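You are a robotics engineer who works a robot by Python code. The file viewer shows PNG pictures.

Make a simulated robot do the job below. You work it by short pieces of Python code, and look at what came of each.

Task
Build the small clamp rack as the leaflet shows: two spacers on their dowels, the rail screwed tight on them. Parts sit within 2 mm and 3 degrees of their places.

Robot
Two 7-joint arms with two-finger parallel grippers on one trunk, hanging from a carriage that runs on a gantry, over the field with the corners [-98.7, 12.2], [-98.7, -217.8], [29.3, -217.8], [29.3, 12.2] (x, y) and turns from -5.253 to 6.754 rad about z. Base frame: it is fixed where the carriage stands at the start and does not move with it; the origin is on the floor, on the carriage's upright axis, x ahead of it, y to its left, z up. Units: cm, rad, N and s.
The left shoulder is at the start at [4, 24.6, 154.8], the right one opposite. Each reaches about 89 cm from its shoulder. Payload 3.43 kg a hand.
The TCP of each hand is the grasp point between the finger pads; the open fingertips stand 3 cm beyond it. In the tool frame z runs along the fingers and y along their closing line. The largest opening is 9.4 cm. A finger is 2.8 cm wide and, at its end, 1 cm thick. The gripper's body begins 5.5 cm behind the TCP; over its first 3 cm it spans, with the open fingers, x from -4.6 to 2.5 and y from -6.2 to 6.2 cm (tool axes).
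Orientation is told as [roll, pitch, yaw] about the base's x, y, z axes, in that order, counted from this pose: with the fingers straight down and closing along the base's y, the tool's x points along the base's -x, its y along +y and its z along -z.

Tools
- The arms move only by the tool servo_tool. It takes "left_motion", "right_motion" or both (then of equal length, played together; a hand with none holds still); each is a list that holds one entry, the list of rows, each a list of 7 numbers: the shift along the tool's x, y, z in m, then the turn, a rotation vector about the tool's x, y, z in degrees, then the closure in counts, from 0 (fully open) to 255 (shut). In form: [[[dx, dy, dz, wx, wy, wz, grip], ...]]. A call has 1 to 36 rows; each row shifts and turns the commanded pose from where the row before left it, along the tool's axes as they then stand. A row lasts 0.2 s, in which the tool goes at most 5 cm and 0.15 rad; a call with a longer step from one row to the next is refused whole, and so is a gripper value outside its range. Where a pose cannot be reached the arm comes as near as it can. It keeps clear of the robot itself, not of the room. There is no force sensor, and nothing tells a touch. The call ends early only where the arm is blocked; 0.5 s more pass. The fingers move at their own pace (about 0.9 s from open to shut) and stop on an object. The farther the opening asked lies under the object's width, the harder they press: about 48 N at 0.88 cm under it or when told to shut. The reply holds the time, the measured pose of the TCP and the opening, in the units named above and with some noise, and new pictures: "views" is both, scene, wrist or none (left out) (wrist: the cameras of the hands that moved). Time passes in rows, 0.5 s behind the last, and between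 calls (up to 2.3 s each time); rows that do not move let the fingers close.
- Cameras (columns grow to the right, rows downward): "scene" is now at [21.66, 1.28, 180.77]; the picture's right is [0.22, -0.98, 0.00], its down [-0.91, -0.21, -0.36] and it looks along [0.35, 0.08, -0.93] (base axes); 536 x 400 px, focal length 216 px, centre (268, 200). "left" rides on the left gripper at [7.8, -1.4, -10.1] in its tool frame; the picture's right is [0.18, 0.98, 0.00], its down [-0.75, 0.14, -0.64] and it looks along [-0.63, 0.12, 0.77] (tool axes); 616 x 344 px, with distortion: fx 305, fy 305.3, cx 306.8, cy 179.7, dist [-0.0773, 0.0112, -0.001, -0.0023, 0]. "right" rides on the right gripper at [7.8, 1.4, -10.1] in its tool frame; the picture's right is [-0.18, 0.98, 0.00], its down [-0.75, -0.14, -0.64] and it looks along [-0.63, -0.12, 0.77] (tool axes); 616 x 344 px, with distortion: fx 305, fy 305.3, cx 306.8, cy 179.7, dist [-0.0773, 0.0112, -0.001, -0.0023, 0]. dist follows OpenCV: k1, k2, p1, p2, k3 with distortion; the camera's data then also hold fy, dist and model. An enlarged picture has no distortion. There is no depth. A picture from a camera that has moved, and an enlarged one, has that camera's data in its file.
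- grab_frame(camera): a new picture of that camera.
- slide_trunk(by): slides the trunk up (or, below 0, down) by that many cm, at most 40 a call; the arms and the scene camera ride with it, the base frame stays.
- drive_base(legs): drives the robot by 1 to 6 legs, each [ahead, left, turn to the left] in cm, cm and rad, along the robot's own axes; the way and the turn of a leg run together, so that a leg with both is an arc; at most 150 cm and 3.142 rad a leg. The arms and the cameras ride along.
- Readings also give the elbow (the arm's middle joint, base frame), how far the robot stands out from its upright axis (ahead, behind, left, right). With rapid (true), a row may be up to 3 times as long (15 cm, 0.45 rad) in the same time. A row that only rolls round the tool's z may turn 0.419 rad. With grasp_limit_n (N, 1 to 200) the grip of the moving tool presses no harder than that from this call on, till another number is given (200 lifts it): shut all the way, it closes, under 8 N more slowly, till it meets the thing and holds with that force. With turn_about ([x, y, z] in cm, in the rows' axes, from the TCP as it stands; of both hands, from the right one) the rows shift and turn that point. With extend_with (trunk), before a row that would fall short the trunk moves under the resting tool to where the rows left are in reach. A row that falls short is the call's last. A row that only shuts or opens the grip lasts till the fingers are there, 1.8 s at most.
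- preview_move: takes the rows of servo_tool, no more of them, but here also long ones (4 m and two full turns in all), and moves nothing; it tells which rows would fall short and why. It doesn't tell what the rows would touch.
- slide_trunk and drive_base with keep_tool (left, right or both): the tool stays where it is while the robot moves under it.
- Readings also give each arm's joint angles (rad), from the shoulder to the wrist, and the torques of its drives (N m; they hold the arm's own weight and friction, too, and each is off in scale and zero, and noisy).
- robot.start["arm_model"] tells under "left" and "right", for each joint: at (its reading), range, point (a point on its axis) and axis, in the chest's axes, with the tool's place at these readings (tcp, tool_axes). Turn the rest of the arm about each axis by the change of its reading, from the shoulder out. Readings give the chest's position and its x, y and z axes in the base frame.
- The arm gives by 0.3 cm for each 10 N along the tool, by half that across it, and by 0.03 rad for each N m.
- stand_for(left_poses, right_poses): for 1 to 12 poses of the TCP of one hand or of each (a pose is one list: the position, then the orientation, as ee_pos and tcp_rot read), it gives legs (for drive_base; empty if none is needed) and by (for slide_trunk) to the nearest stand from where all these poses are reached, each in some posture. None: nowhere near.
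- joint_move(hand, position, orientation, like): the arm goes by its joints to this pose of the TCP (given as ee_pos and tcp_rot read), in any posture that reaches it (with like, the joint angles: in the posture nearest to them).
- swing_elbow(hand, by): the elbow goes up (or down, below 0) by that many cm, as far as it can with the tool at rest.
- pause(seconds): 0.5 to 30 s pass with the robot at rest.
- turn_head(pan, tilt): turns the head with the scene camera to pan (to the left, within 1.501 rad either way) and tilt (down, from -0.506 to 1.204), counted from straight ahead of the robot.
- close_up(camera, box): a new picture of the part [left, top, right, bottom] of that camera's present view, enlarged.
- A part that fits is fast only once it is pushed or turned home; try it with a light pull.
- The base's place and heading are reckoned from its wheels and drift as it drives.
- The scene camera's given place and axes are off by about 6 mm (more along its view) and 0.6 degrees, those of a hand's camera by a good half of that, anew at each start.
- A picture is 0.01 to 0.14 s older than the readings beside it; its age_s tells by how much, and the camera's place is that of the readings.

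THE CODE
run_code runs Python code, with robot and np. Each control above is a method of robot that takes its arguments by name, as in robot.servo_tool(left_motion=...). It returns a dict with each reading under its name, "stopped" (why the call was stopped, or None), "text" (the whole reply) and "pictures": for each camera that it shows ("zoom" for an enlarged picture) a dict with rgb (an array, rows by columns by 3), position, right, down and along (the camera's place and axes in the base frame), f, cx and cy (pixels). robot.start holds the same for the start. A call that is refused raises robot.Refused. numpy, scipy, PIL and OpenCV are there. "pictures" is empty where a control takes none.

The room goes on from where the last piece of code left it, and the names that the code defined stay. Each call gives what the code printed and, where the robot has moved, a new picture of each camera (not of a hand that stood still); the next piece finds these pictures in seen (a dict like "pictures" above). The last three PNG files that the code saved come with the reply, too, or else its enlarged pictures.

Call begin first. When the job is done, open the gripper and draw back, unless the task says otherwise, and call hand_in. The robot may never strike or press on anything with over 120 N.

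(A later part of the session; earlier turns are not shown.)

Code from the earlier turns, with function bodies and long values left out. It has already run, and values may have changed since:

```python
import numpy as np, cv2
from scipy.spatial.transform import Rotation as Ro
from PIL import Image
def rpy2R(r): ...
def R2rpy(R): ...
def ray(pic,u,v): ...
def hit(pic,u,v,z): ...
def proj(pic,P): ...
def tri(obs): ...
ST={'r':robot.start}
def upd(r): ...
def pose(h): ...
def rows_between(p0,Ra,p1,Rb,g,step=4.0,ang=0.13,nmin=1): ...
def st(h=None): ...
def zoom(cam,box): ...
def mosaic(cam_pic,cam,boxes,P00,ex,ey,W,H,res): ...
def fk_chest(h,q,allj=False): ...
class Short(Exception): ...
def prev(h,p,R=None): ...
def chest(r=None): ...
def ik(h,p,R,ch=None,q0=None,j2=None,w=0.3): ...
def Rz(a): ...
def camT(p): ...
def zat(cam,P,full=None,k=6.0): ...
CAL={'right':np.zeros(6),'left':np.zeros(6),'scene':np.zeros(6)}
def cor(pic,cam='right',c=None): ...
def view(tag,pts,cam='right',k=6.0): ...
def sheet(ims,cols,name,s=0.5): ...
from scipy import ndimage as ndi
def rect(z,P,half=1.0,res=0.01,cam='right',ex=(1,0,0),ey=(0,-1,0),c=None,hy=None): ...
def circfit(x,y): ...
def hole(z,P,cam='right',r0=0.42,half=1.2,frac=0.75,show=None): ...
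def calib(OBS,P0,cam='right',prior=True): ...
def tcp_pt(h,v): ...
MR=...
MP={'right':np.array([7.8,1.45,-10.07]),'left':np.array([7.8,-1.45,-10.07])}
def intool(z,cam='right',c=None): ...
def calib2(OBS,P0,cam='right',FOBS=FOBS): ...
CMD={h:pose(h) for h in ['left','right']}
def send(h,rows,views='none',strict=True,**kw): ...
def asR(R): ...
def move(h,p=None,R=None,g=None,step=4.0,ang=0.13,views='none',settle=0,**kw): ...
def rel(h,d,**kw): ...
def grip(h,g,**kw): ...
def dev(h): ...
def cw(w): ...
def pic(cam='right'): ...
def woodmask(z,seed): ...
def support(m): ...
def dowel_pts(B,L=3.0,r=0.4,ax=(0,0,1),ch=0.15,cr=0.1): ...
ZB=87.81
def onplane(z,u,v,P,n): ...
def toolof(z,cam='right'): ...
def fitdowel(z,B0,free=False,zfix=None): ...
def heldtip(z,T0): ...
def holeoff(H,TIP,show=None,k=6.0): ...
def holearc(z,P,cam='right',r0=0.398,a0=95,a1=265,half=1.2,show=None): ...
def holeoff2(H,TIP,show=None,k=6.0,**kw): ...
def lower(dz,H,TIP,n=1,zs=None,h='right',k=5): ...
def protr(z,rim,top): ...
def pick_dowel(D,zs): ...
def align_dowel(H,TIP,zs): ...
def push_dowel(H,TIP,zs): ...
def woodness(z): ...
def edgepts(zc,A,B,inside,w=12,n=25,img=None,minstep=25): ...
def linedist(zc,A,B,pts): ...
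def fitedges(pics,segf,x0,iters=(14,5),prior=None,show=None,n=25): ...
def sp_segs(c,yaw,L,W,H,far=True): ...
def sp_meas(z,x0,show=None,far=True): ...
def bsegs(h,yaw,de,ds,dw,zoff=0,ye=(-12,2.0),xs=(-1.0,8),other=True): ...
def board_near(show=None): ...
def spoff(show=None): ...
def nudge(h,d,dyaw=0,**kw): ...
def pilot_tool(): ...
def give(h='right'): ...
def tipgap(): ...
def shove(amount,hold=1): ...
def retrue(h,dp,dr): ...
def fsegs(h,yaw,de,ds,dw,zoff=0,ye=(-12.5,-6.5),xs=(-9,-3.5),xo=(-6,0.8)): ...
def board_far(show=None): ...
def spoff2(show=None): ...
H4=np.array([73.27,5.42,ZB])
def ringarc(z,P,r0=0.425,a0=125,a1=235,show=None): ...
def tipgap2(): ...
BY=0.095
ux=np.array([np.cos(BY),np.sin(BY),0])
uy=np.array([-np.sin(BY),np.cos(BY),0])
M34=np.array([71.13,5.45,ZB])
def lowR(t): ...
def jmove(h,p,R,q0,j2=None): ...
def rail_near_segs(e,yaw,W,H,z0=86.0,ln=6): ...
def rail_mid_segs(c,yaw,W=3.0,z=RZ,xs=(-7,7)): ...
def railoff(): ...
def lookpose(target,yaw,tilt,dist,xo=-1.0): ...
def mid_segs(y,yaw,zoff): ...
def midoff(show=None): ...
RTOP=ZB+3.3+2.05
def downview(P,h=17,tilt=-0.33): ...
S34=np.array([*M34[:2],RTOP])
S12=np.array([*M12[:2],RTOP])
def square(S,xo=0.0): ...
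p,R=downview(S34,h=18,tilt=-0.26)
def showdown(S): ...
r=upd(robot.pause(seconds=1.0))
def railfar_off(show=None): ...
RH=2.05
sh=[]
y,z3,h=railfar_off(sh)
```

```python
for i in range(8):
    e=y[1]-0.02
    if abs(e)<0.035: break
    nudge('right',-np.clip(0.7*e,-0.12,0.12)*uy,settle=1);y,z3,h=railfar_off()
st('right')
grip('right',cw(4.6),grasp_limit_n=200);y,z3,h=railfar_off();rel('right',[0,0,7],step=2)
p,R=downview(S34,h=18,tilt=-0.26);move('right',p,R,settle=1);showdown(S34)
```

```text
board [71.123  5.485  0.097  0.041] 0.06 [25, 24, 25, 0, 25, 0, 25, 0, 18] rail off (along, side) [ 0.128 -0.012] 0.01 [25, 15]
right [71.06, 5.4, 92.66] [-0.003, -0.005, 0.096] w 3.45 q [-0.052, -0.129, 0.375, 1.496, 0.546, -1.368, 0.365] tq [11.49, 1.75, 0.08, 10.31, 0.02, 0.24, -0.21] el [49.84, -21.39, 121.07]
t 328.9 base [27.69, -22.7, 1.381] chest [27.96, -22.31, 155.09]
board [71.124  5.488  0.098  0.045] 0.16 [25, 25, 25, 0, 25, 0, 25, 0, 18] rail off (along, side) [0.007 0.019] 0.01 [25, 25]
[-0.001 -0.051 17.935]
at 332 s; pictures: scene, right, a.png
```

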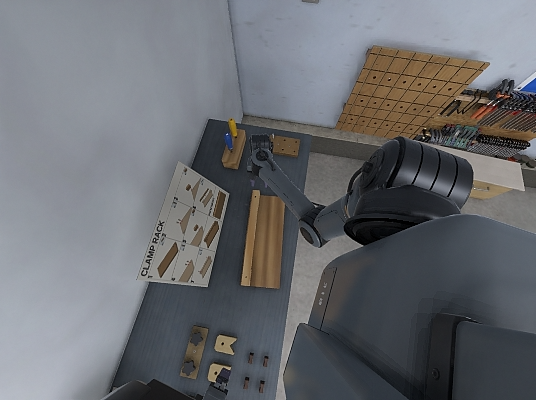

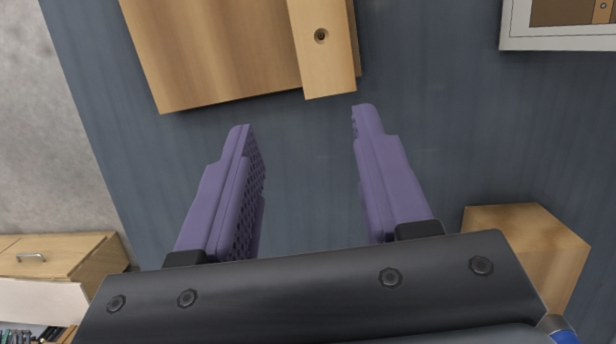

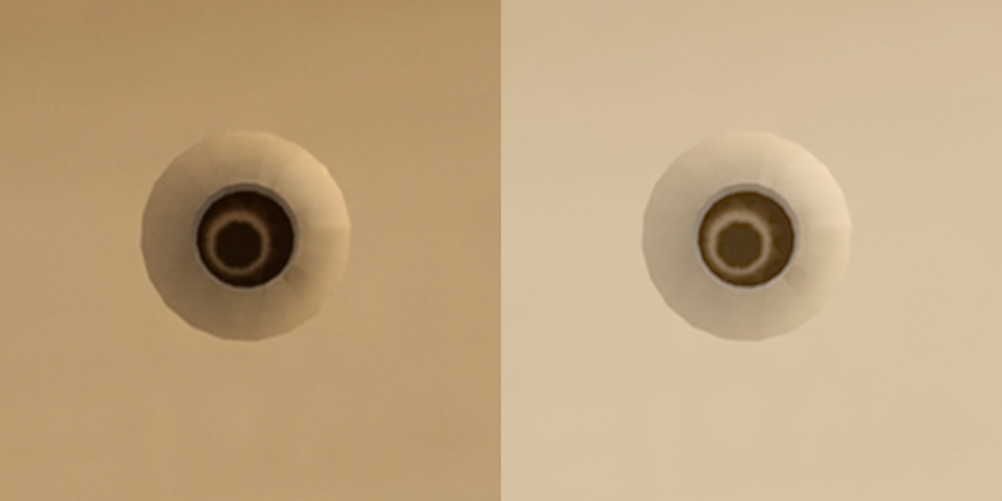

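```python
def downview(P,h=17,tilt=-0.33,yaw=None):
    yaw=BY if yaw is None else yaw
    a=np.array([np.sin(yaw),-np.cos(yaw),0]);R=Ro.from_rotvec(tilt*a).as_matrix()@rpy2R([0,0,yaw])
    cam=MP['right']+MR['right']@CAL['right'][:3];return np.array(P)+[0,0,h]-R@cam,R
move('right',[58,5,100],[0,0,BY]);move('right',[45,4,100],[0,0,BY]);st('right')
for yaw in (BY,-0.5,0.7,1.3):
    p,R=downview(S12,h=18,tilt=-0.24,yaw=yaw);r=prev('right',p,R)
    if 'every row' in r['text']:
        move('right',p,R,settle=1);st('right');showdown(S12);break
```

```text
right [45.21, 4.22, 100.02] [0.0, -0.003, 0.094] w 4.64 q [-0.187, 0.185, -0.689, 1.847, 0.887, -1.595, 1.11] tq [6.23, -2.96, 1.26, 11.15, -0.14, 0.16, -0.31] el [56.2, -27.76, 121.39]
t 334.9 base [27.69, -22.7, 1.381] chest [27.96, -22.31, 155.09]
every row is in reach
right [43.4, 1.42, 99.8] [0.003, 0.24, 0.098] w 4.64 q [-0.407, -0.143, -0.311, 1.908, 0.759, -1.557, 0.763] tq [4.18, -3.85, -1.45, 9.77, -0.16, 0.01, -0.14] el [45.17, -32.29, 123.12]
t 336.0 base [27.69, -22.7, 1.381] chest [27.96, -22.31, 155.09]
[ 0.203  0.369 17.941]
at 336 s; pictures: scene, right, a.png
```

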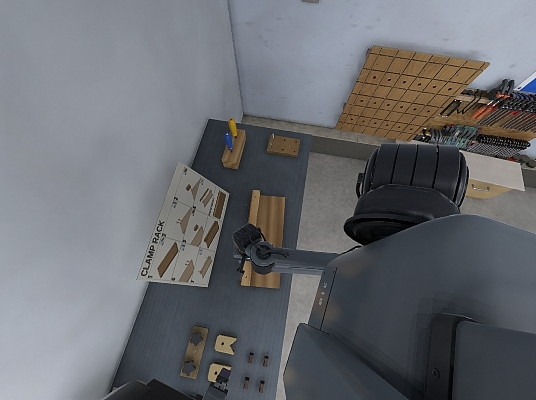

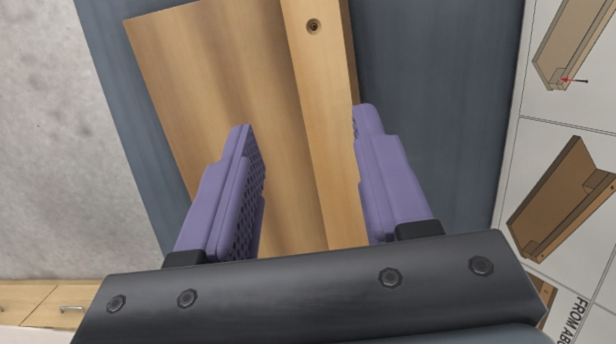

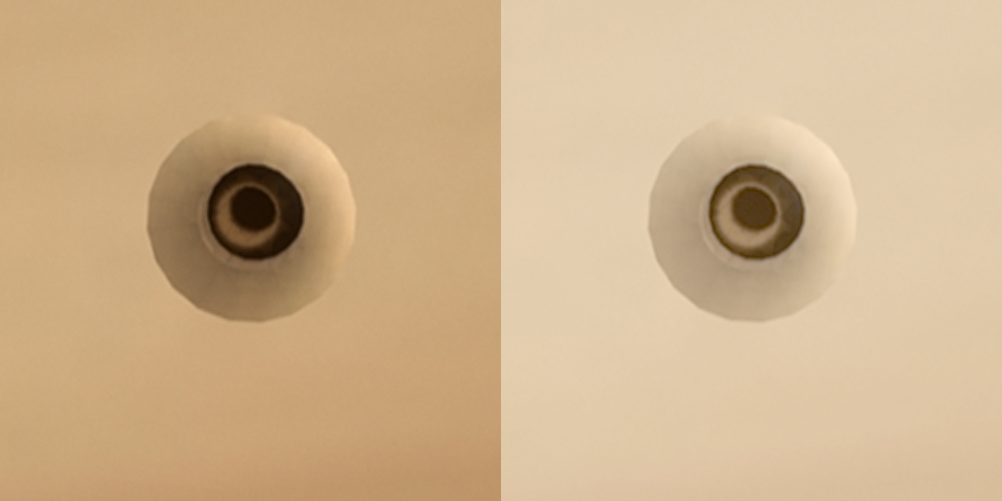

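```python
move('right',[55,2,102],[0,0,BY])
T={'scr1':(101.4,4,93),'scr2':(107.3,3.8,93),'scr2up':(107.3,3.8,101),'far':(71.1,5.5,98),'near':(37.8,2.3,98),'blue':(92.5,21.6,101),'blueup':(92.5,21.6,112),'drvnear':(37.8,2.3,110),'drvfar':(71.1,5.5,110)}
def reach(ch,names,yaw=0.1):
    print(ch[0],round(np.arctan2(ch[1][1,0],ch[1][0,0]),2))
    for n in names:
        best=None
        for j2 in (0.0,0.3,0.6):
            q,e=ik('right',T[n],rpy2R([0,0,yaw]),ch,j2=j2,q0=[0.2,0.2,0.3,1.4,0.5,-1.5,0.3])
            sc_=e*100+abs(q[4]-0.3)
            if best is None or sc_<best[0]: best=(sc_,q,e)
        print('  ',n,best[1].round(2),round(best[2],2))
c,C=chest()
reach((c,C),T);reach((c-[0,0,12],C),['scr1','scr2','scr2up','far','near'])
reach((np.array([29,-12,155.]),Rz(1.65)),T)
reach((np.array([20,-42,155.]),Rz(1.38)),['drvnear','drvfar'])
```

```text
[ 27.94 -22.31 155.09] 1.38
   scr1 [ 0.6   0.6   0.68  0.18 -0.   -1.    0.41] 0.01
   scr2 [ 0.6   0.65  0.72  0.18  0.   -0.98  0.36] 3.69
   scr2up [ 0.65  0.65  0.73  0.31  0.12 -1.19  0.24] 0.0
   far [-0.08 -0.05  0.23  1.64  0.84 -1.54  0.21] 0.0
   near [-0.21  0.19 -0.73  1.81  0.1  -1.53  1.92] 0.0
   blue [ 0.79  0.32  0.5   0.41  0.42 -1.21  0.32] 0.0
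   blueup [ 0.8   0.3   0.32  0.71  1.07 -1.53 -0.23] 0.0
   drvnear [-0.05  0.3  -0.94  2.12  0.45 -1.88  1.81] 0.0
   drvfar [-0.14  0.    0.31  2.01  0.15 -1.88  0.83] 0.0
[ 27.94 -22.31 143.09] 1.38
   scr1 [ 0.38  0.38  0.76  1.03  0.33 -1.56  0.12] 0.0
   scr2 [ 0.58  0.56  0.77  0.62  0.35 -1.39  0.02] 0.0
   scr2up [ 0.48  0.55  0.76  0.96  0.13 -1.67  0.25] 0.0
   far [-0.14  0.    0.31  2.01  0.15 -1.88  0.83] 0.0
   near [-0.05  0.3  -0.94  2.12  0.45 -1.88  1.81] 0.0
[ 29. -12. 155.] 1.65
   scr1 [ 0.07  0.37  1.44  0.93  0.09 -1.3   0.01] 0.0
   scr2 [ 0.09  0.69  1.45  0.42  0.03 -1.11  0.05] 0.0
   scr2up [ 0.07  0.51  1.45  0.95  0.05 -1.46  0.03] 0.0
   far [-0.07 -0.38  0.96  1.89  1.31 -1.41 -0.76] 0.0
   near [-0.35  0.53 -0.85  2.04 -0.37 -1.41  2.87] 0.0
   blue [ 0.14  0.23  1.    1.3   0.13 -1.57  0.4 ] 0.0
   blueup [ 0.09  0.3   0.88  1.57  0.39 -1.88  0.26] 0.0
   drvnear [-0.32  0.6  -1.    2.4   0.16 -1.73  2.49] 0.0
   drvfar [-0.63 -0.    0.44  2.29  1.08 -1.86  0.12] 0.0
[ 20. -42. 155.] 1.38
   drvnear [ 0.24  0.   -0.49  1.62  0.42 -1.85  1.36] 0.0
   drvfar [ 0.56  0.17  0.05  1.09  0.93 -1.72  0.22] 0.0
at 337 s; pictures: scene, right
```

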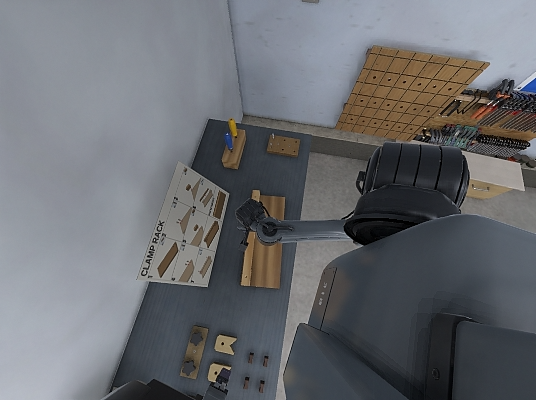

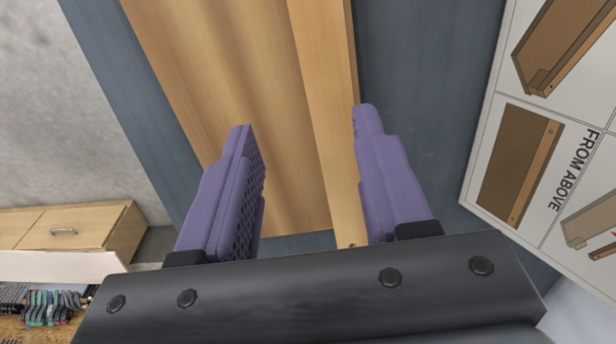

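```python
move('left',[6,3,112],[0,0,1.38]);st('left')
move('right',[75,0,103],[0,0,BY]);move('right',[95,2,102],[0,0,BY],g=cw(2.4));st('right')
r=upd(robot.slide_trunk(by=-11,keep_tool='right'));st();print(dev('right'))
CMD['left']=pose('left')
SC1=np.array([101.42,3.95,91.15])
move('right',SC1+[-1,0,8],[0,0,BY],settle=1);print(dev('right'));sa=zat('right',SC1-[0,0,1.2],k=6)
move('right',SC1+[0,-3,8.5],[0,0,1.2],settle=1);print(dev('right'));sb=zat('right',SC1-[0,0,1.2],k=6);st('right')
```

```text
left [5.65, 2.73, 111.78] [0.0, 0.004, 1.381] w 9.38 q [-0.696, 0.103, -0.04, 2.456, 0.278, -1.765, -0.178] tq [-2.39, 0.24, 0.49, 6.99, 0.1, 0.14, -0.07] el [-2.38, -31.95, 127.23]
t 338.3 base [27.69, -22.7, 1.381] chest [27.97, -22.31, 155.08]
right [95.25, 2.39, 101.96] [0.003, 0.003, 0.096] w 2.42 q [0.246, 0.229, 0.74, 1.239, 0.503, -1.574, 0.014] tq [15.26, 14.58, 0.48, 10.63, 0.0, 0.18, -0.14] el [64.25, -14.87, 123.67]
t 341.7 base [27.68, -22.7, 1.381] chest [27.95, -22.31, 155.08]
left [5.7, 2.85, 103.87] [0.0, 0.004, 1.379] w 9.38 q [-0.696, 0.101, -0.038, 2.449, 0.278, -1.758, -0.182] tq [-2.85, 0.17, 0.55, 6.95, 0.05, 0.16, -0.03] el [-2.08, -32.25, 119.55]
right [95.16, 2.35, 101.91] [0.004, 0.0, 0.096] w 2.42 q [0.187, 0.295, 0.649, 1.44, 0.552, -1.798, 0.051] tq [15.02, 14.75, 2.57, 10.32, -0.19, 0.11, -0.21] el [66.01, -16.78, 116.56]
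t 343.4 base [27.69, -22.7, 1.381] chest [27.92, -22.29, 147.48]
(array([ 0.16,  0.35, -0.09]), array([0.004, 0.   , 0.001]))
(array([0.04, 0.19, 0.11]), array([0.004, 0.   , 0.001]))
(array([ 0.14,  0.3 , -0.06]), array([-0.001,  0.   ,  0.005]))
right [101.56, 1.25, 99.59] [0.0, 0.001, 1.205] w 2.42 q [0.302, 0.372, 0.874, 1.183, -0.07, -1.658, -0.684] tq [14.79, 17.76, 0.18, 10.89, 0.07, 0.15, -0.15] el [68.96, -15.05, 118.82]
t 347.3 base [27.69, -22.7, 1.381] chest [27.91, -22.3, 147.47]
at 347 s; pictures: scene, right, left, 956_zoom.png, 959_zoom.png
```

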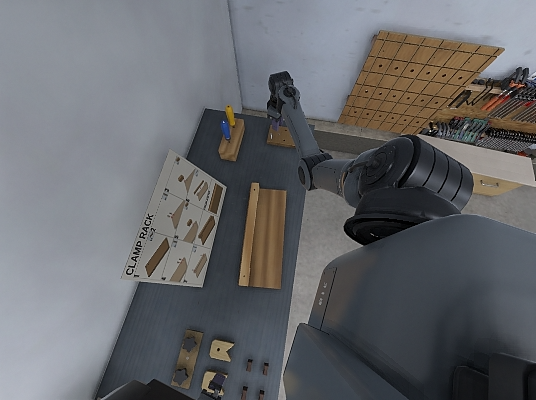

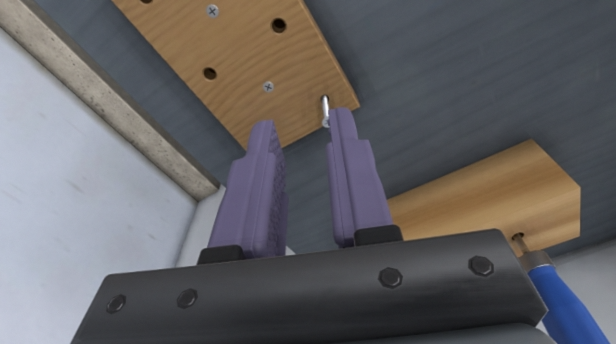

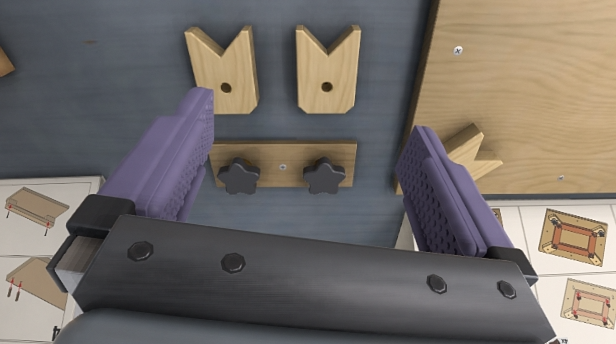

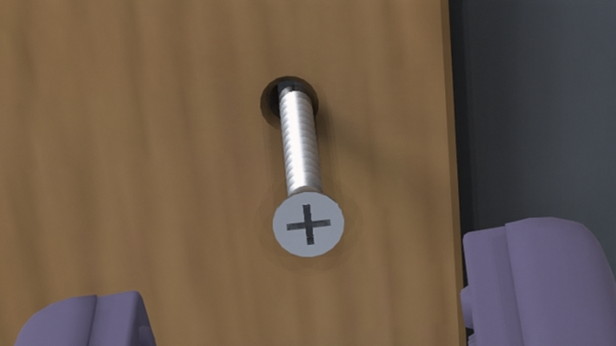

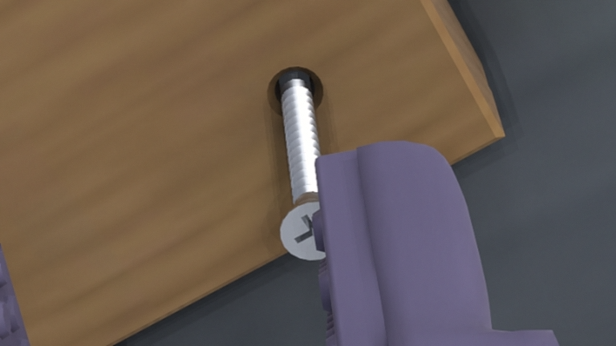

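```python
A,B=cor(sa),cor(sb)
hd,e=tri([(A,308.5,224),(B,312,231)]);print('head',hd,e)
ho,e=tri([(A,290,101),(B,295,92)]);print('hole',ho,e)
def planeof(z,p1,p2):
    o,d1=ray(z,*p1);o,d2=ray(z,*p2);n=np.cross(d1,d2);return o,n/np.linalg.norm(n)
def shank(z,rows,c0):
    im=ndi.gaussian_filter(z['rgb'][...,2].astype(float),0.6);out=[]
    for v in rows:
        c=int(np.interp(v,[c0[0][1],c0[1][1]],[c0[0][0],c0[1][0]]));seg=im[v,c-30:c+31];k=np.where(seg>90)[0]
        if len(k)>10: out.append((c-30+(k[0]+k[-1])/2,v,k[-1]-k[0]))
    out=np.array(out);pf=np.polyfit(out[:,1],out[:,0],1);return [(np.polyval(pf,v),v) for v in (rows[0],rows[-1])],out[:,2].mean()
la,wa=shank(sa,list(range(100,180,3)),[(296,95),(304,190)]);lb,wb=shank(sb,list(range(95,150,3)),[(296,85),(306,195)]);print(la,wa,lb,wb)
oa,na=planeof(A,*la);ob_,nb=planeof(B,*lb);ax=np.cross(na,nb);ax/=ax[2];print('axis',ax)
for zz in (hd[2],ho[2],87.0):
    print(np.linalg.solve(np.array([na,nb,[0,0,1]]),[na@oa,nb@ob_,zz]))
dist=np.linalg.norm(hd-A['position']);print('head dia',71/A['f']*((hd-A['position'])@A['along']),'shank',wa/A['f']*(((hd+ho)/2-A['position'])@A['along']),'hole',59/A['f']*((ho-A['position'])@A['along']))
Image.fromarray(np.hstack([cv2.resize(np.clip((s['rgb'][50:270,220:380]/255.)**0.7*255,0,255).astype(np.uint8),None,fx=3.5,fy=3.5,interpolation=cv2.INTER_CUBIC) for s in (sa,sb)])).save('a.png')
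```

```text
head [101.423   3.978  91.21 ] [0.01733626313650323, 0.017336263136501995]
hole [101.336   3.747  88.079] [0.02222833811226626, 0.02222833811229616]
[(np.float64(292.15079365079373), 100), (np.float64(300.1825396825397), 178)] 27.22222222222222 [(np.float64(296.01842105263165), 95), (np.float64(302.66578947368424), 149)] 30.157894736842106
axis [0.018 0.053 1.   ]
[101.406   3.932  91.21 ]
[101.35    3.766  88.079]
[101.331   3.708  87.   ]
head dia 0.7782243518713239 shank 0.3163063864645851 hole 0.7243978813396184
at 347 s; pictures: a.png
```

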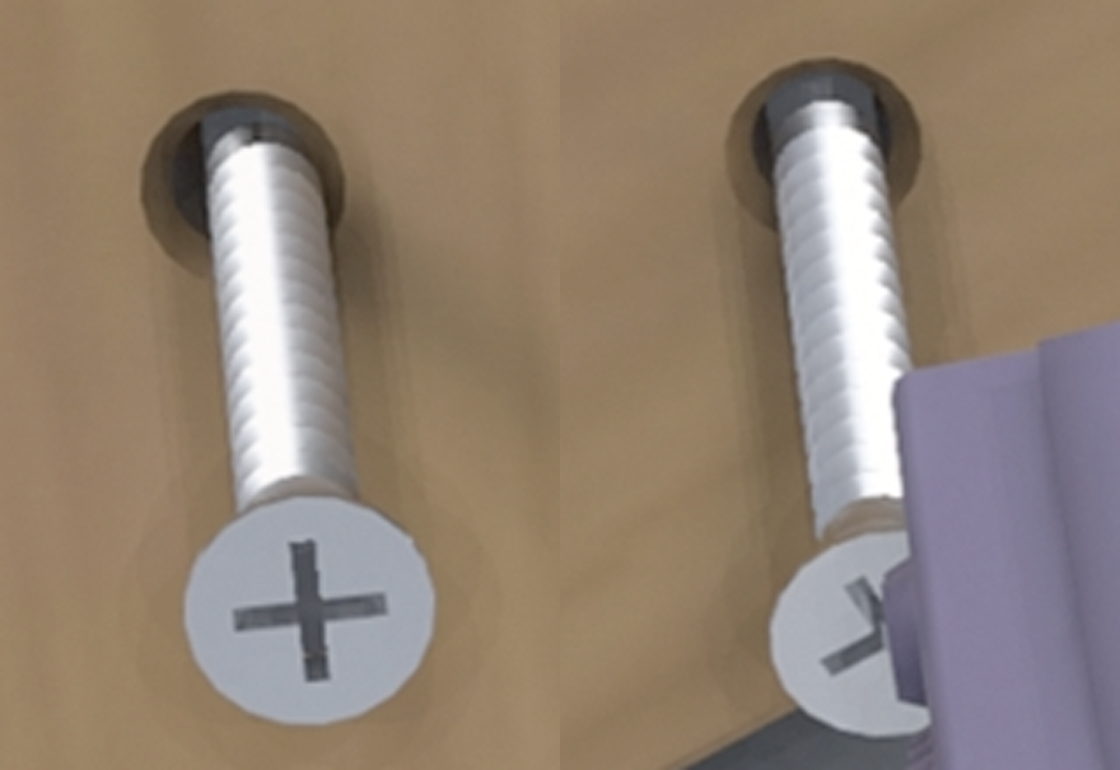

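```python
def headfit(z,P,cam='right',r0=0.39,half=1.0,show=None,a0=0,a1=360):
    im=rect(z,P,half,0.01,cam).astype(float);g=ndi.gaussian_filter(np.minimum(im[...,2]-im[...,0]+25,im[...,1]-im[...,0]+30),1.0);n=g.shape[0]//2
    grey=(abs(im[...,2]-im[...,0]-8)<22)&(im[...,1]>im[...,0]-3)&(im.mean(2)>25)
    yy,xx=np.mgrid[-45:46,-45:46];rr=np.hypot(xx,yy);ker=(rr<r0*100)*1.0-((rr>=r0*100)&(rr<45))*1.0
    sc=cv2.filter2D(grey.astype(np.float32),-1,ker.astype(np.float32),borderType=cv2.BORDER_CONSTANT);cy,cx=np.unravel_index(np.argmax(sc),sc.shape);cx=float(cx);cy=float(cy)
    for it in range(2):
        xs=[];ys=[]
        for a in np.radians(np.linspace(a0,a1,72,endpoint=False)):
            r_=np.arange(r0*100-9,r0*100+9,0.25);v=ndi.map_coordinates(g,[cy+r_*np.sin(a),cx+r_*np.cos(a)],order=1);dv=np.gradient(v);i=np.argmin(dv)
            if v[:8].mean()-v[-8:].mean()>12: xs.append(cx+r_[i]*np.cos(a));ys.append(cy+r_[i]*np.sin(a))
        cx,cy,r,e=circfit(np.array(xs),np.array(ys))
    if show is not None:
        im=im.astype(np.uint8);cv2.circle(im,(int(cx*16),int(cy*16)),int(r*16),(0,255,0),1,cv2.LINE_AA,4);show.append(im)
    return np.array(P)+[(cx-n)*0.01,-(cy-n)*0.01,0],r*0.01,e*0.01,len(xs)
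SC1=hd;sh=[];print(headfit(sa,SC1,show=sh))
LEAN=np.array([0.05,0.18,0])
move('right',SC1+[0,-0.3,8],[0,0,BY]);rel('right',[0,0,-2.5],settle=1)
def screwoff(P,show=None,lean=LEAN):
    z=zat('right',P-[0,0,0.8],k=5);Q,r,e,n=headfit(z,P,show=show);p,R=toolof(z);d=Q-lean-p;print('head',Q,'r %.3f e %.3f'%(r,e),n,'off',d,'tool',R.T@(Q-p));return d,z
d,z=screwoff(SC1,sh);assert np.hypot(*d[:2])<0.6
rel('right',[0.7*d[0],0.7*d[1],d[2]+3.7],settle=1);d,z=screwoff(SC1,sh);assert np.hypot(*d[:2])<0.35
rel('right',[0.55*d[0],0.55*d[1],d[2]+2.2],settle=1);d,z=screwoff(SC1,sh)
sheet(sh+[z['rgb']],3,'a.png',1);st('right')
```

```text
(array([101.407,   3.965,  91.21 ]), np.float64(0.39300411303446126), np.float64(0.00352969477852092), 68)
head [101.456   3.909  91.21 ] r 0.395 e 0.003 67 off [-0.164 -0.23  -5.534] tool [ 0.096 -0.053  5.534]
head [101.684   3.851  91.21 ] r 0.398 e 0.004 71 off [ 0.006 -0.14  -3.736] tool [-0.068  0.018  3.736]
head [101.46    3.973  91.21 ] r 0.395 e 0.005 72 off [-0.143  0.132 -2.16 ] tool [0.058 0.31  2.162]
right [101.52, 3.62, 93.36] [0.005, 0.003, 0.101] w 2.42 q [0.428, 0.382, 0.801, 0.871, 0.4, -1.422, 0.021] tq [16.38, 15.49, 0.01, 10.28, 0.1, -0.01, -0.14] el [70.16, -11.47, 120.34]
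t 351.6 base [27.69, -22.7, 1.381] chest [27.92, -22.29, 147.48]
at 352 s; pictures: scene, right, a.png
```

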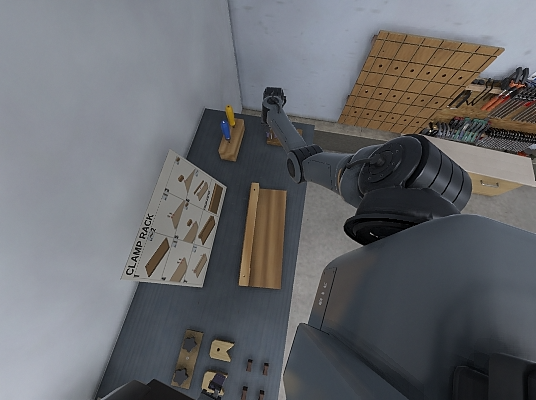

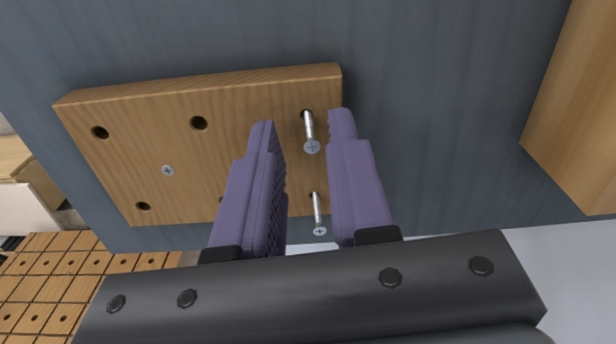

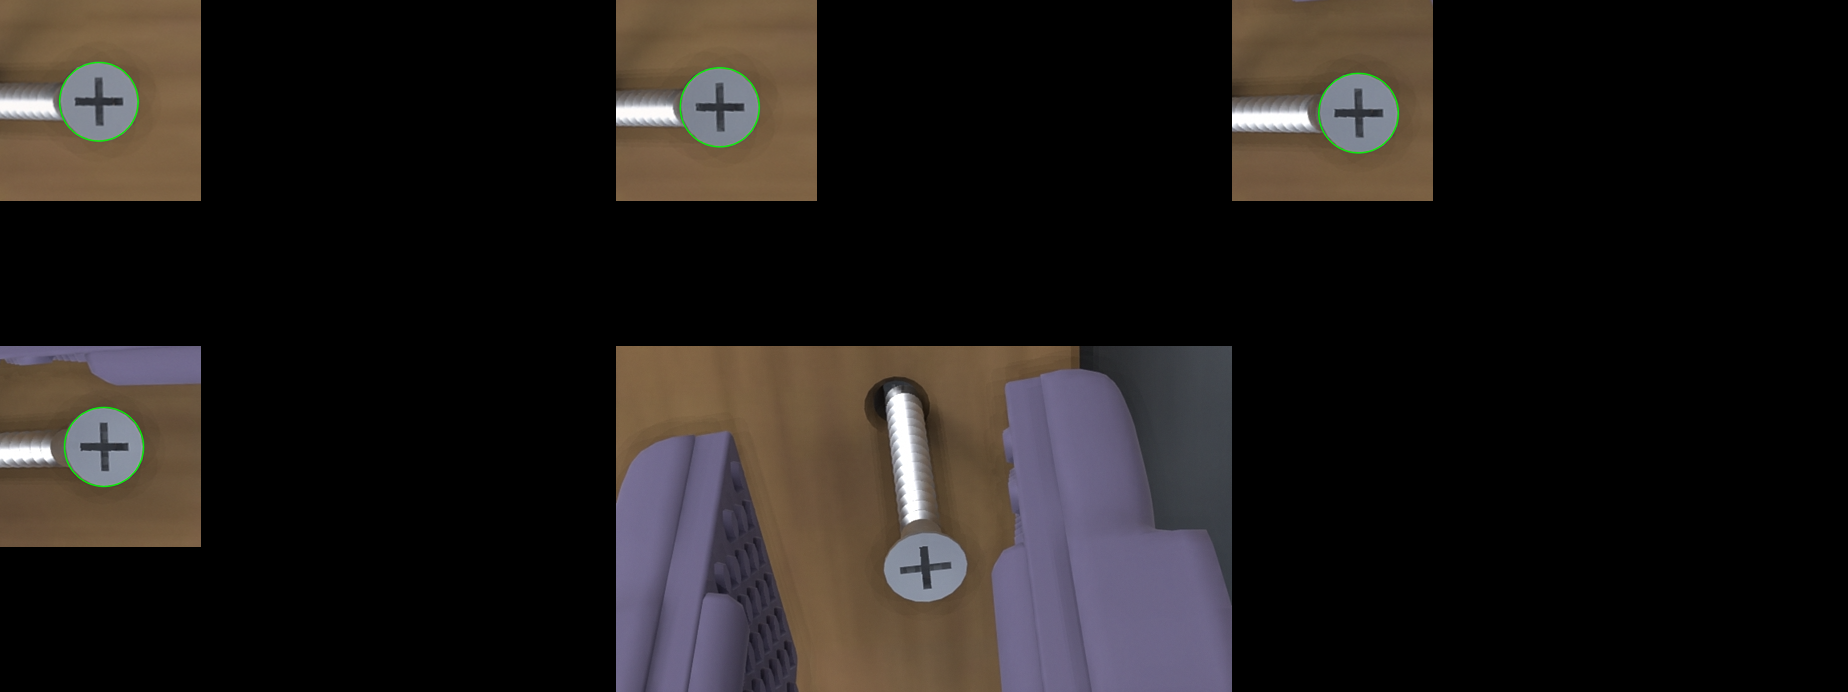

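```python
sh=[]
for i in range(3):
    if abs(d[1])<0.06: break
    rel('right',[0.3*d[0],0.5*d[1],0],settle=1);d,z=screwoff(SC1)
r=grip('right',255,grasp_limit_n=15);print('w',r['right_grip_width']);sh.append(zat('right',tcp_pt('right',[0,0,4]),k=5)['rgb'])
rel('right',[0,0,2.5],step=0.7);sh.append(zat('right',tcp_pt('right',[0,0,4]),k=5)['rgb'])
rel('right',[0,0,4],step=1.5,settle=1);zt=zat('right',tcp_pt('right',[0,0,5]),k=6);sh.append(zt['rgb']);st('right')
sheet(sh,2,'a.png',1)
```

```text
head [101.29    3.996  91.21 ] r 0.393 e 0.005 72 off [-0.128  0.019 -2.067] tool [0.053 0.2   2.068]
w 0.68
right [101.39, 3.71, 99.97] [0.003, 0.003, 0.101] w 0.68 q [0.372, 0.389, 0.721, 1.1, 0.461, -1.637, 0.019] tq [17.78, 17.91, 1.34, 9.96, -0.14, 0.08, -0.16] el [69.93, -12.93, 119.64]
t 356.1 base [27.69, -22.7, 1.381] chest [27.92, -22.3, 147.47]
at 356 s; pictures: scene, right, a.png
```

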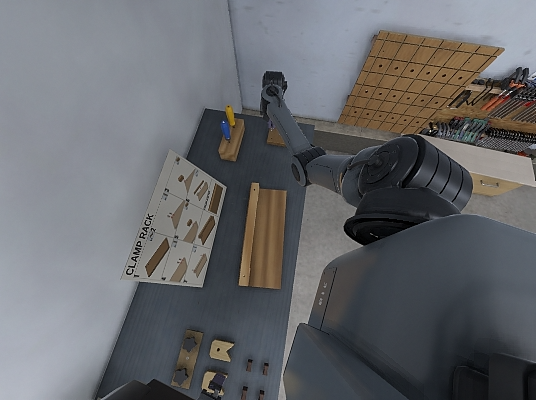

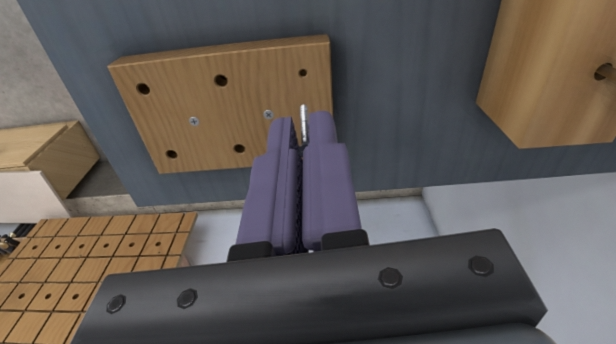

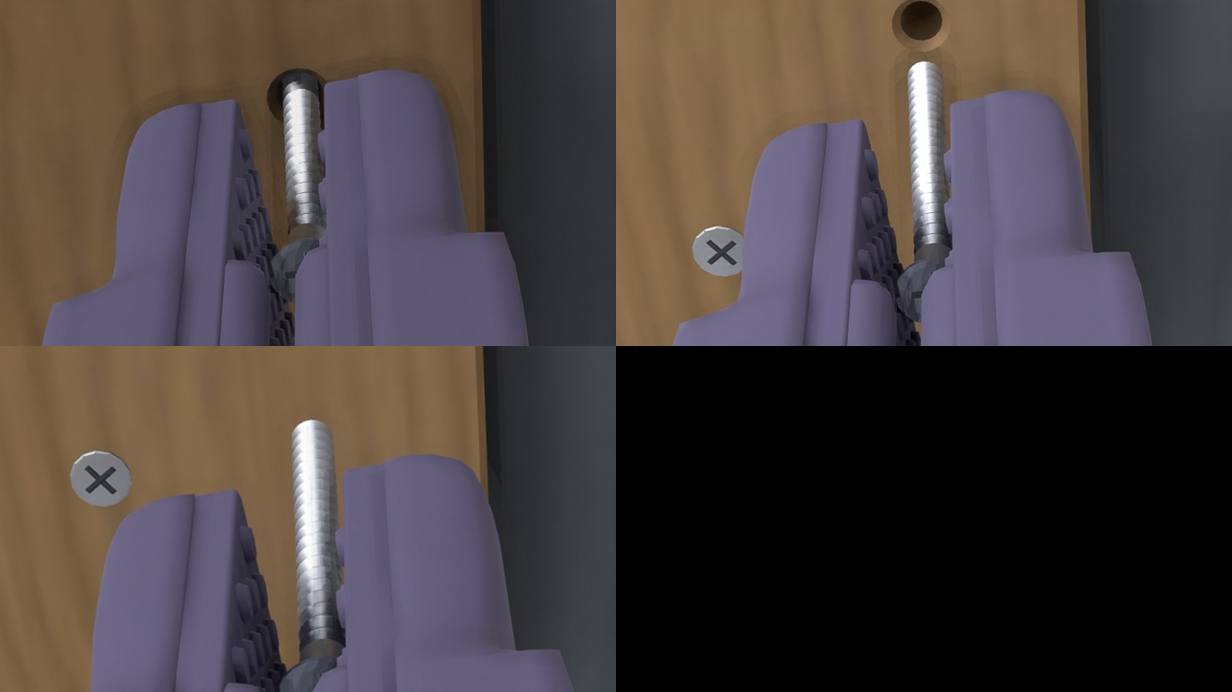

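```python
zt_=intool(zt);print(onplane(zt_,312,74,[0.13,0,0],np.array([1.,0,0])))
move('right',[90,2,102],[0,0,BY])
def trunk(by,keep=None):
    c0=chest()[0];r=upd(robot.slide_trunk(by=by,**({'keep_tool':keep} if keep else {})));dz=chest()[0]-c0
    for h in CMD:
        if keep not in (h,'both'): CMD[h]=(CMD[h][0]+[0,0,dz[2]],CMD[h][1])
    print('trunk',dz,dev('right'));return r
trunk(7.3,'right')
S12=np.array([37.80,2.32,RTOP])
move('right',[70,3,104],[0,0,BY]);move('right',S12+[0,0,6.7+4],[0,0,BY]);rel('right',[0,0,-2],settle=1);st('right')
CMD['left']=pose('left')
for yaw,tilt,dist in [(1.2,0.8,20),(1.0,0.8,20),(0.8,0.8,20)]:
    pl,Rl=lookpose(S12+[0,0,1],yaw,tilt,dist);print(pl,ik('left',pl,Rl,q0=ST['r']['left_joint angles']));prev('left',pl,Rl)
```

```text
[ 0.13  -0.08   6.538]
trunk [0.01 0.05 6.92] (array([0.36, 0.25, 0.38]), array([0.005, 0.003, 0.004]))
right [38.13, 2.73, 101.98] [0.003, -0.003, 0.099] w 0.68 q [-0.089, 0.253, -0.949, 1.909, 0.731, -1.676, 1.525] tq [7.24, -3.42, 1.21, 10.7, -0.13, 0.13, -0.13] el [58.4, -25.45, 120.88]
t 365.0 base [27.68, -22.7, 1.381] chest [27.93, -22.24, 154.39]
[ 32.349 -11.701 107.377] (array([-1.114, -0.06 , -0.829,  2.012,  0.631, -0.03 , -0.503]), np.float64(1.2196727943803424e-05))
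every row is in reach
[ 29.672 -10.339 107.377] (array([-1.118,  0.068, -0.715,  2.135,  0.438, -0.195, -0.53 ]), np.float64(1.1244398712078848e-05))
left hand would fall short: row 3 (row 3: joint 4 at its end (1 is at the shoulder); short by 1.7 cm and 0.052 rad; another posture of the arm reaches the last pose; with extend_with the robot looks for a place from which the rows are in reach)
[ 27.319  -8.472 107.377] (array([-1.086,  0.193, -0.582,  2.224,  0.217, -0.359, -0.473]), np.float64(1.0030926993747416e-05))
every row is in reach
at 365 s; pictures: scene, right, left
```

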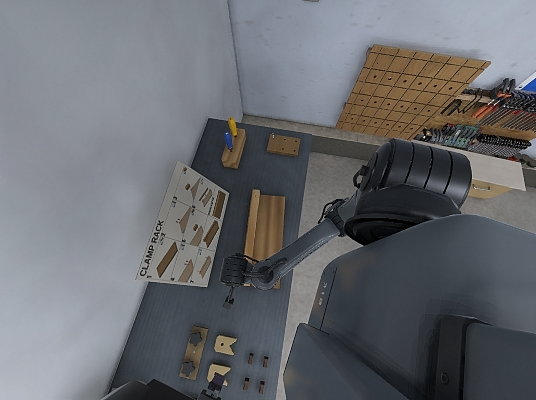

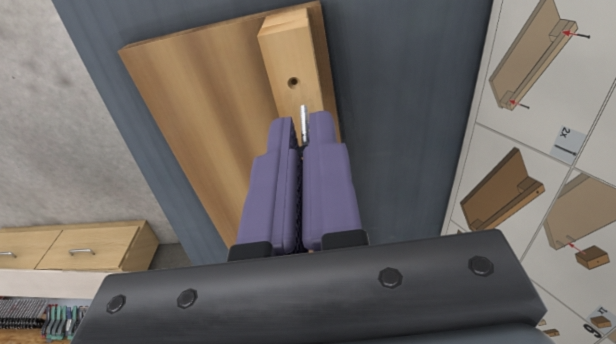

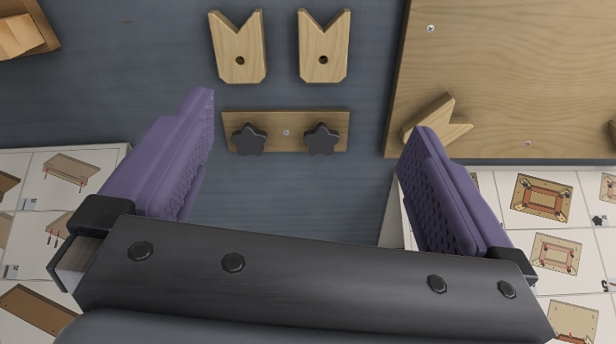

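```python
pl,Rl=lookpose(S12+[0,0,1],1.2,0.8,20)
move('left',pl,Rl,settle=1);st()
zl=zat('left',S12+[0,0,2],k=6);zr=zat('right',S12+[0,0,1],k=6)
sheet([zl['rgb'],zr['rgb']],2,'a.png',1)
```

```text
left [32.15, -11.48, 107.33] [0.001, -0.805, 1.207] w 9.38 q [0.649, 0.068, -2.225, 2.014, -0.576, -2.014, 2.621] tq [5.1, -5.31, 4.25, 6.0, 0.26, -0.5, -0.04] el [8.36, 4.88, 126.32]
right [38.16, 2.78, 102.04] [0.003, -0.003, 0.099] w 0.68 q [-0.087, 0.255, -0.951, 1.911, 0.731, -1.677, 1.527] tq [7.05, -3.13, 2.38, 10.77, -0.05, 0.16, -0.22] el [58.4, -25.45, 120.88]
t 368.7 base [27.69, -22.69, 1.381] chest [27.94, -22.23, 154.38]
at 369 s; pictures: scene, left, a.png
```

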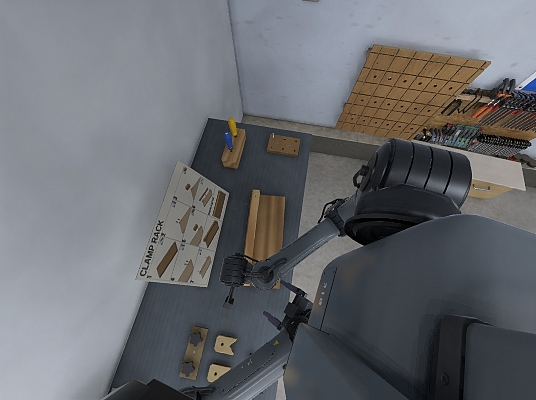

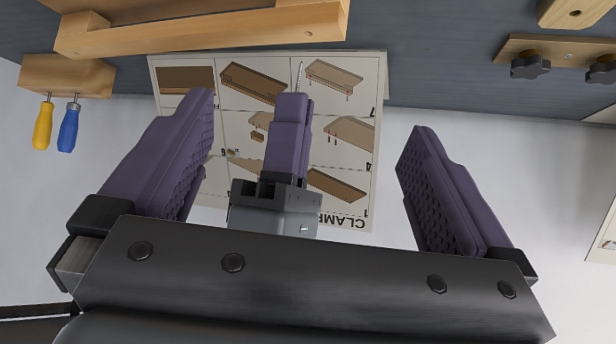

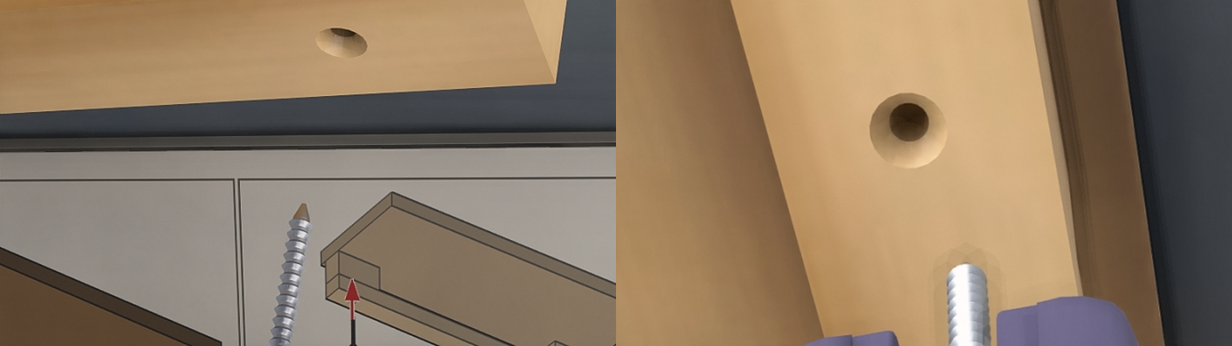

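```python
Rr=cor(zr);Hh=hit(Rr,292,130,RTOP);print('hole',Hh)
def shifted(z,cam,P,uv):
    zc=cor(z,cam);o,d=ray(zc,*uv);w=np.array(P)-o;off=w-(w@d)*d;zc['position']=o+off;return zc,off
Ll,off=shifted(zl,'left',Hh,(341,42));print('left shift',off)
base,e=tri([(Rr,350,283),(Ll,300,221)]);print(base,e)
p,R=toolof(zr);print('cone base in tool',R.T@(base-p))
o1,n1=planeof(Ll,(300,221),(282,340));la,wa=shank(zt,list(range(95,250,4)),[(312,90),(320,270)]) if False else ([(312,95),(320.5,270)],0)
o2,n2=planeof(intool(zt),*la);n2=R@n2;ax=np.cross(n1,n2);ax/=ax[2];print('axis world',ax,'in tool',R.T@ax)
tip=onplane(Ll,304,203,base,Ll['along']*[1,1,0]);print(tip,R.T@(tip-p))
```

```text
hole [37.714  2.124 93.16 ]
left shift [0.23  0.019 0.152]
[38.176  2.707 95.912] [0.0067494889817584745, 0.006749488981753541]
cone base in tool [ 0.098 -0.088  6.195]
axis world [0.017 0.021 1.   ] in tool [-0.021  0.023 -1.   ]
[38.147  2.715 95.595] [ 0.127 -0.079  6.511]
at 369 s; pictures: none, as the robot has not moved
```

```python
STIP=np.array([0.125,-0.08,6.51])
def csink(z,P,cam='right',r0=0.415,half=1.3,show=None,srch=70):
    im=rect(z,P,half,0.01,cam);g=ndi.gaussian_filter(im.astype(float).mean(2),1.2);gy,gx=np.gradient(g);n=g.shape[0]//2
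    wood=ndi.binary_erosion((im[...,0].astype(int)-im[...,2])>25,iterations=4)
    mag=np.hypot(gx,gy);k=wood*np.minimum(mag,1.5)/(mag+1e-6);gx=gx*k;gy=gy*k
    a=np.linspace(0,2*np.pi,120,endpoint=False);ca,sa_=np.cos(a),np.sin(a)
    def sc(c):
        X=c[0]+r0*100*ca;Y=c[1]+r0*100*sa_
        return np.abs(ndi.map_coordinates(gx,[Y,X],order=1)*ca+ndi.map_coordinates(gy,[Y,X],order=1)*sa_).mean()
    cs=np.array([(n+i,n+j) for i in range(-srch,srch+1,2) for j in range(-srch,srch+1,2)],float)
    X=(cs[:,:1]+r0*100*ca).round().astype(int).clip(0,2*n);Y=(cs[:,1:]+r0*100*sa_).round().astype(int).clip(0,2*n)
    c=cs[np.argmax(np.abs(gx[Y,X]*ca+gy[Y,X]*sa_).mean(1))]
    cs=[c+[i,j] for i in np.arange(-2,2.1,0.5) for j in np.arange(-2,2.1,0.5)];c=max(cs,key=sc)
    if show is not None:
        im=im.copy();cv2.circle(im,(int(c[0]*16),int(c[1]*16)),int(r0*1600),(0,255,0),1,cv2.LINE_AA,4);show.append(im)
    return np.array(P)+[(c[0]-n)*0.01,-(c[1]-n)*0.01,0],sc(c)
def tipoff(S,TIP,show=None):
    z=zat('right',S+[0,0,0.5],k=6);Q,s=csink(z,S,show=show);p,R=toolof(z);d=Q-(p+R@TIP);print('csink',Q,'%.2f'%s,'off',d,'cam-cmd',p-CMD['right'][0]);return d,z
sh=[];d,z=tipoff(S12,STIP,sh)
rel('right',[0.8*d[0],0.8*d[1],d[2]+1.2],settle=1);d,z=tipoff(S12,STIP,sh)
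rel('right',[0.6*d[0],0.6*d[1],d[2]+0.35],settle=1);d,z=tipoff(S12,STIP,sh)
for i in range(4):
    if np.hypot(*d[:2])<0.08: break
    rel('right',[0.55*d[0],0.55*d[1],-0.02],settle=1);d,z=tipoff(S12,STIP)
zl=zat('left',S12+[0,0,1],k=6)
sheet(sh,3,'b.png',1);sheet([zl['rgb'],z['rgb']],2,'a.png',1)
```

```text
csink [37.73   2.125 93.16 ] 1.45 off [-0.419 -0.589 -2.436] cam-cmd [0.449 0.462 0.247]
csink [37.72   2.185 93.16 ] 1.42 off [ 0.178 -0.051 -1.344] cam-cmd [0.172 0.465 0.391]
csink [37.51  2.14 93.16] 1.15 off [-0.082 -0.013 -0.084] cam-cmd [0.131 0.405 0.125]
csink [37.665  2.225 93.16 ] 1.17 off [-0.015 -0.002 -0.128] cam-cmd [0.261 0.486 0.189]
at 371 s; pictures: scene, right, b.png, a.png
```

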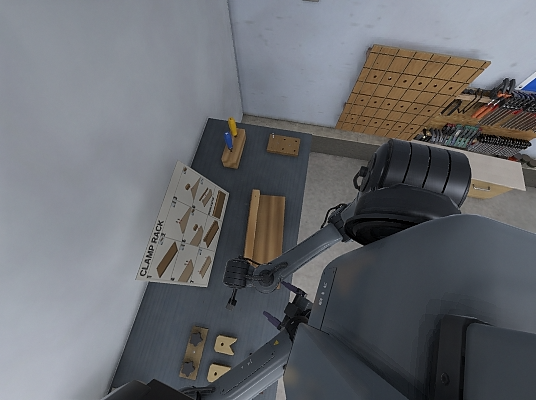

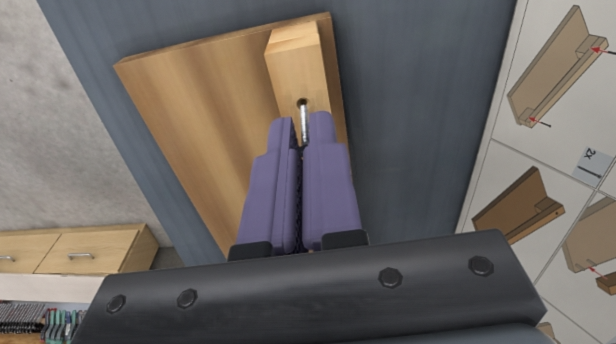

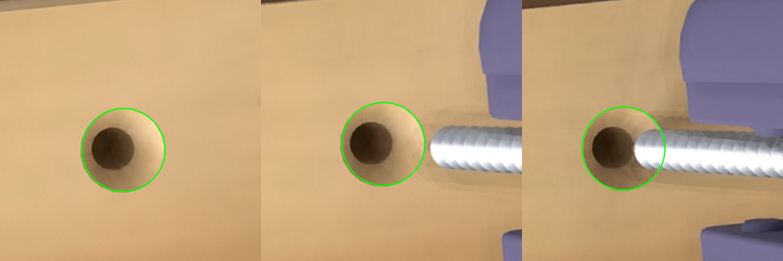

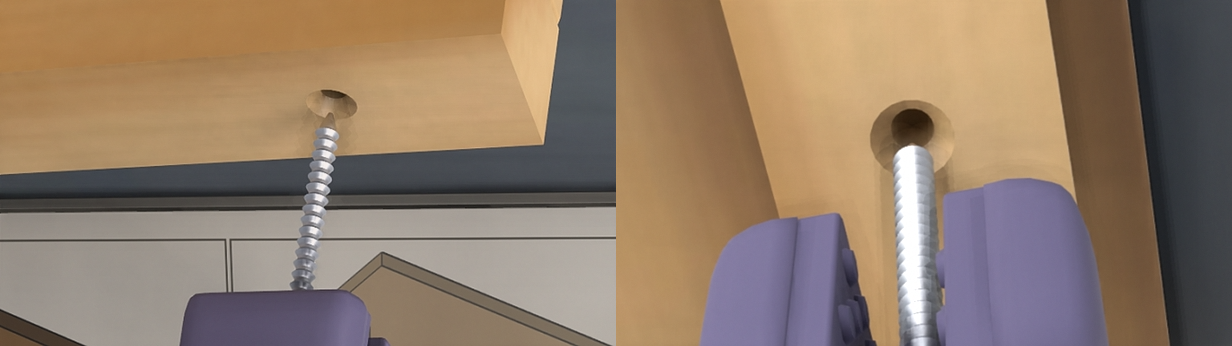

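```python
sh=[]
for i in range(3):
    rel('right',[-0.008,-0.01,-0.55],step=0.3);sh+=[zat('left',S12+[0,0,1],k=6)['rgb'],zat('right',S12+[0,0,1],k=6)['rgb']];print(dev('right'))
grip('right',cw(2.4),grasp_limit_n=200);upd(robot.pause(seconds=0.5))
zl=zat('left',S12+[0,0,1],k=6);zr=zat('right',S12+[0,0,1],k=6);sh+=[zl['rgb'],zr['rgb']]
sheet(sh,2,'a.png',1)
```

```text
(array([0.121, 0.419, 0.23 ]), array([ 0.003, -0.003,  0.004]))
(array([0.159, 0.589, 0.27 ]), array([ 0.003, -0.003,  0.004]))
(array([0.387, 0.289, 0.27 ]), array([ 0.003, -0.003,  0.004]))
at 374 s; pictures: scene, right, a.png
```

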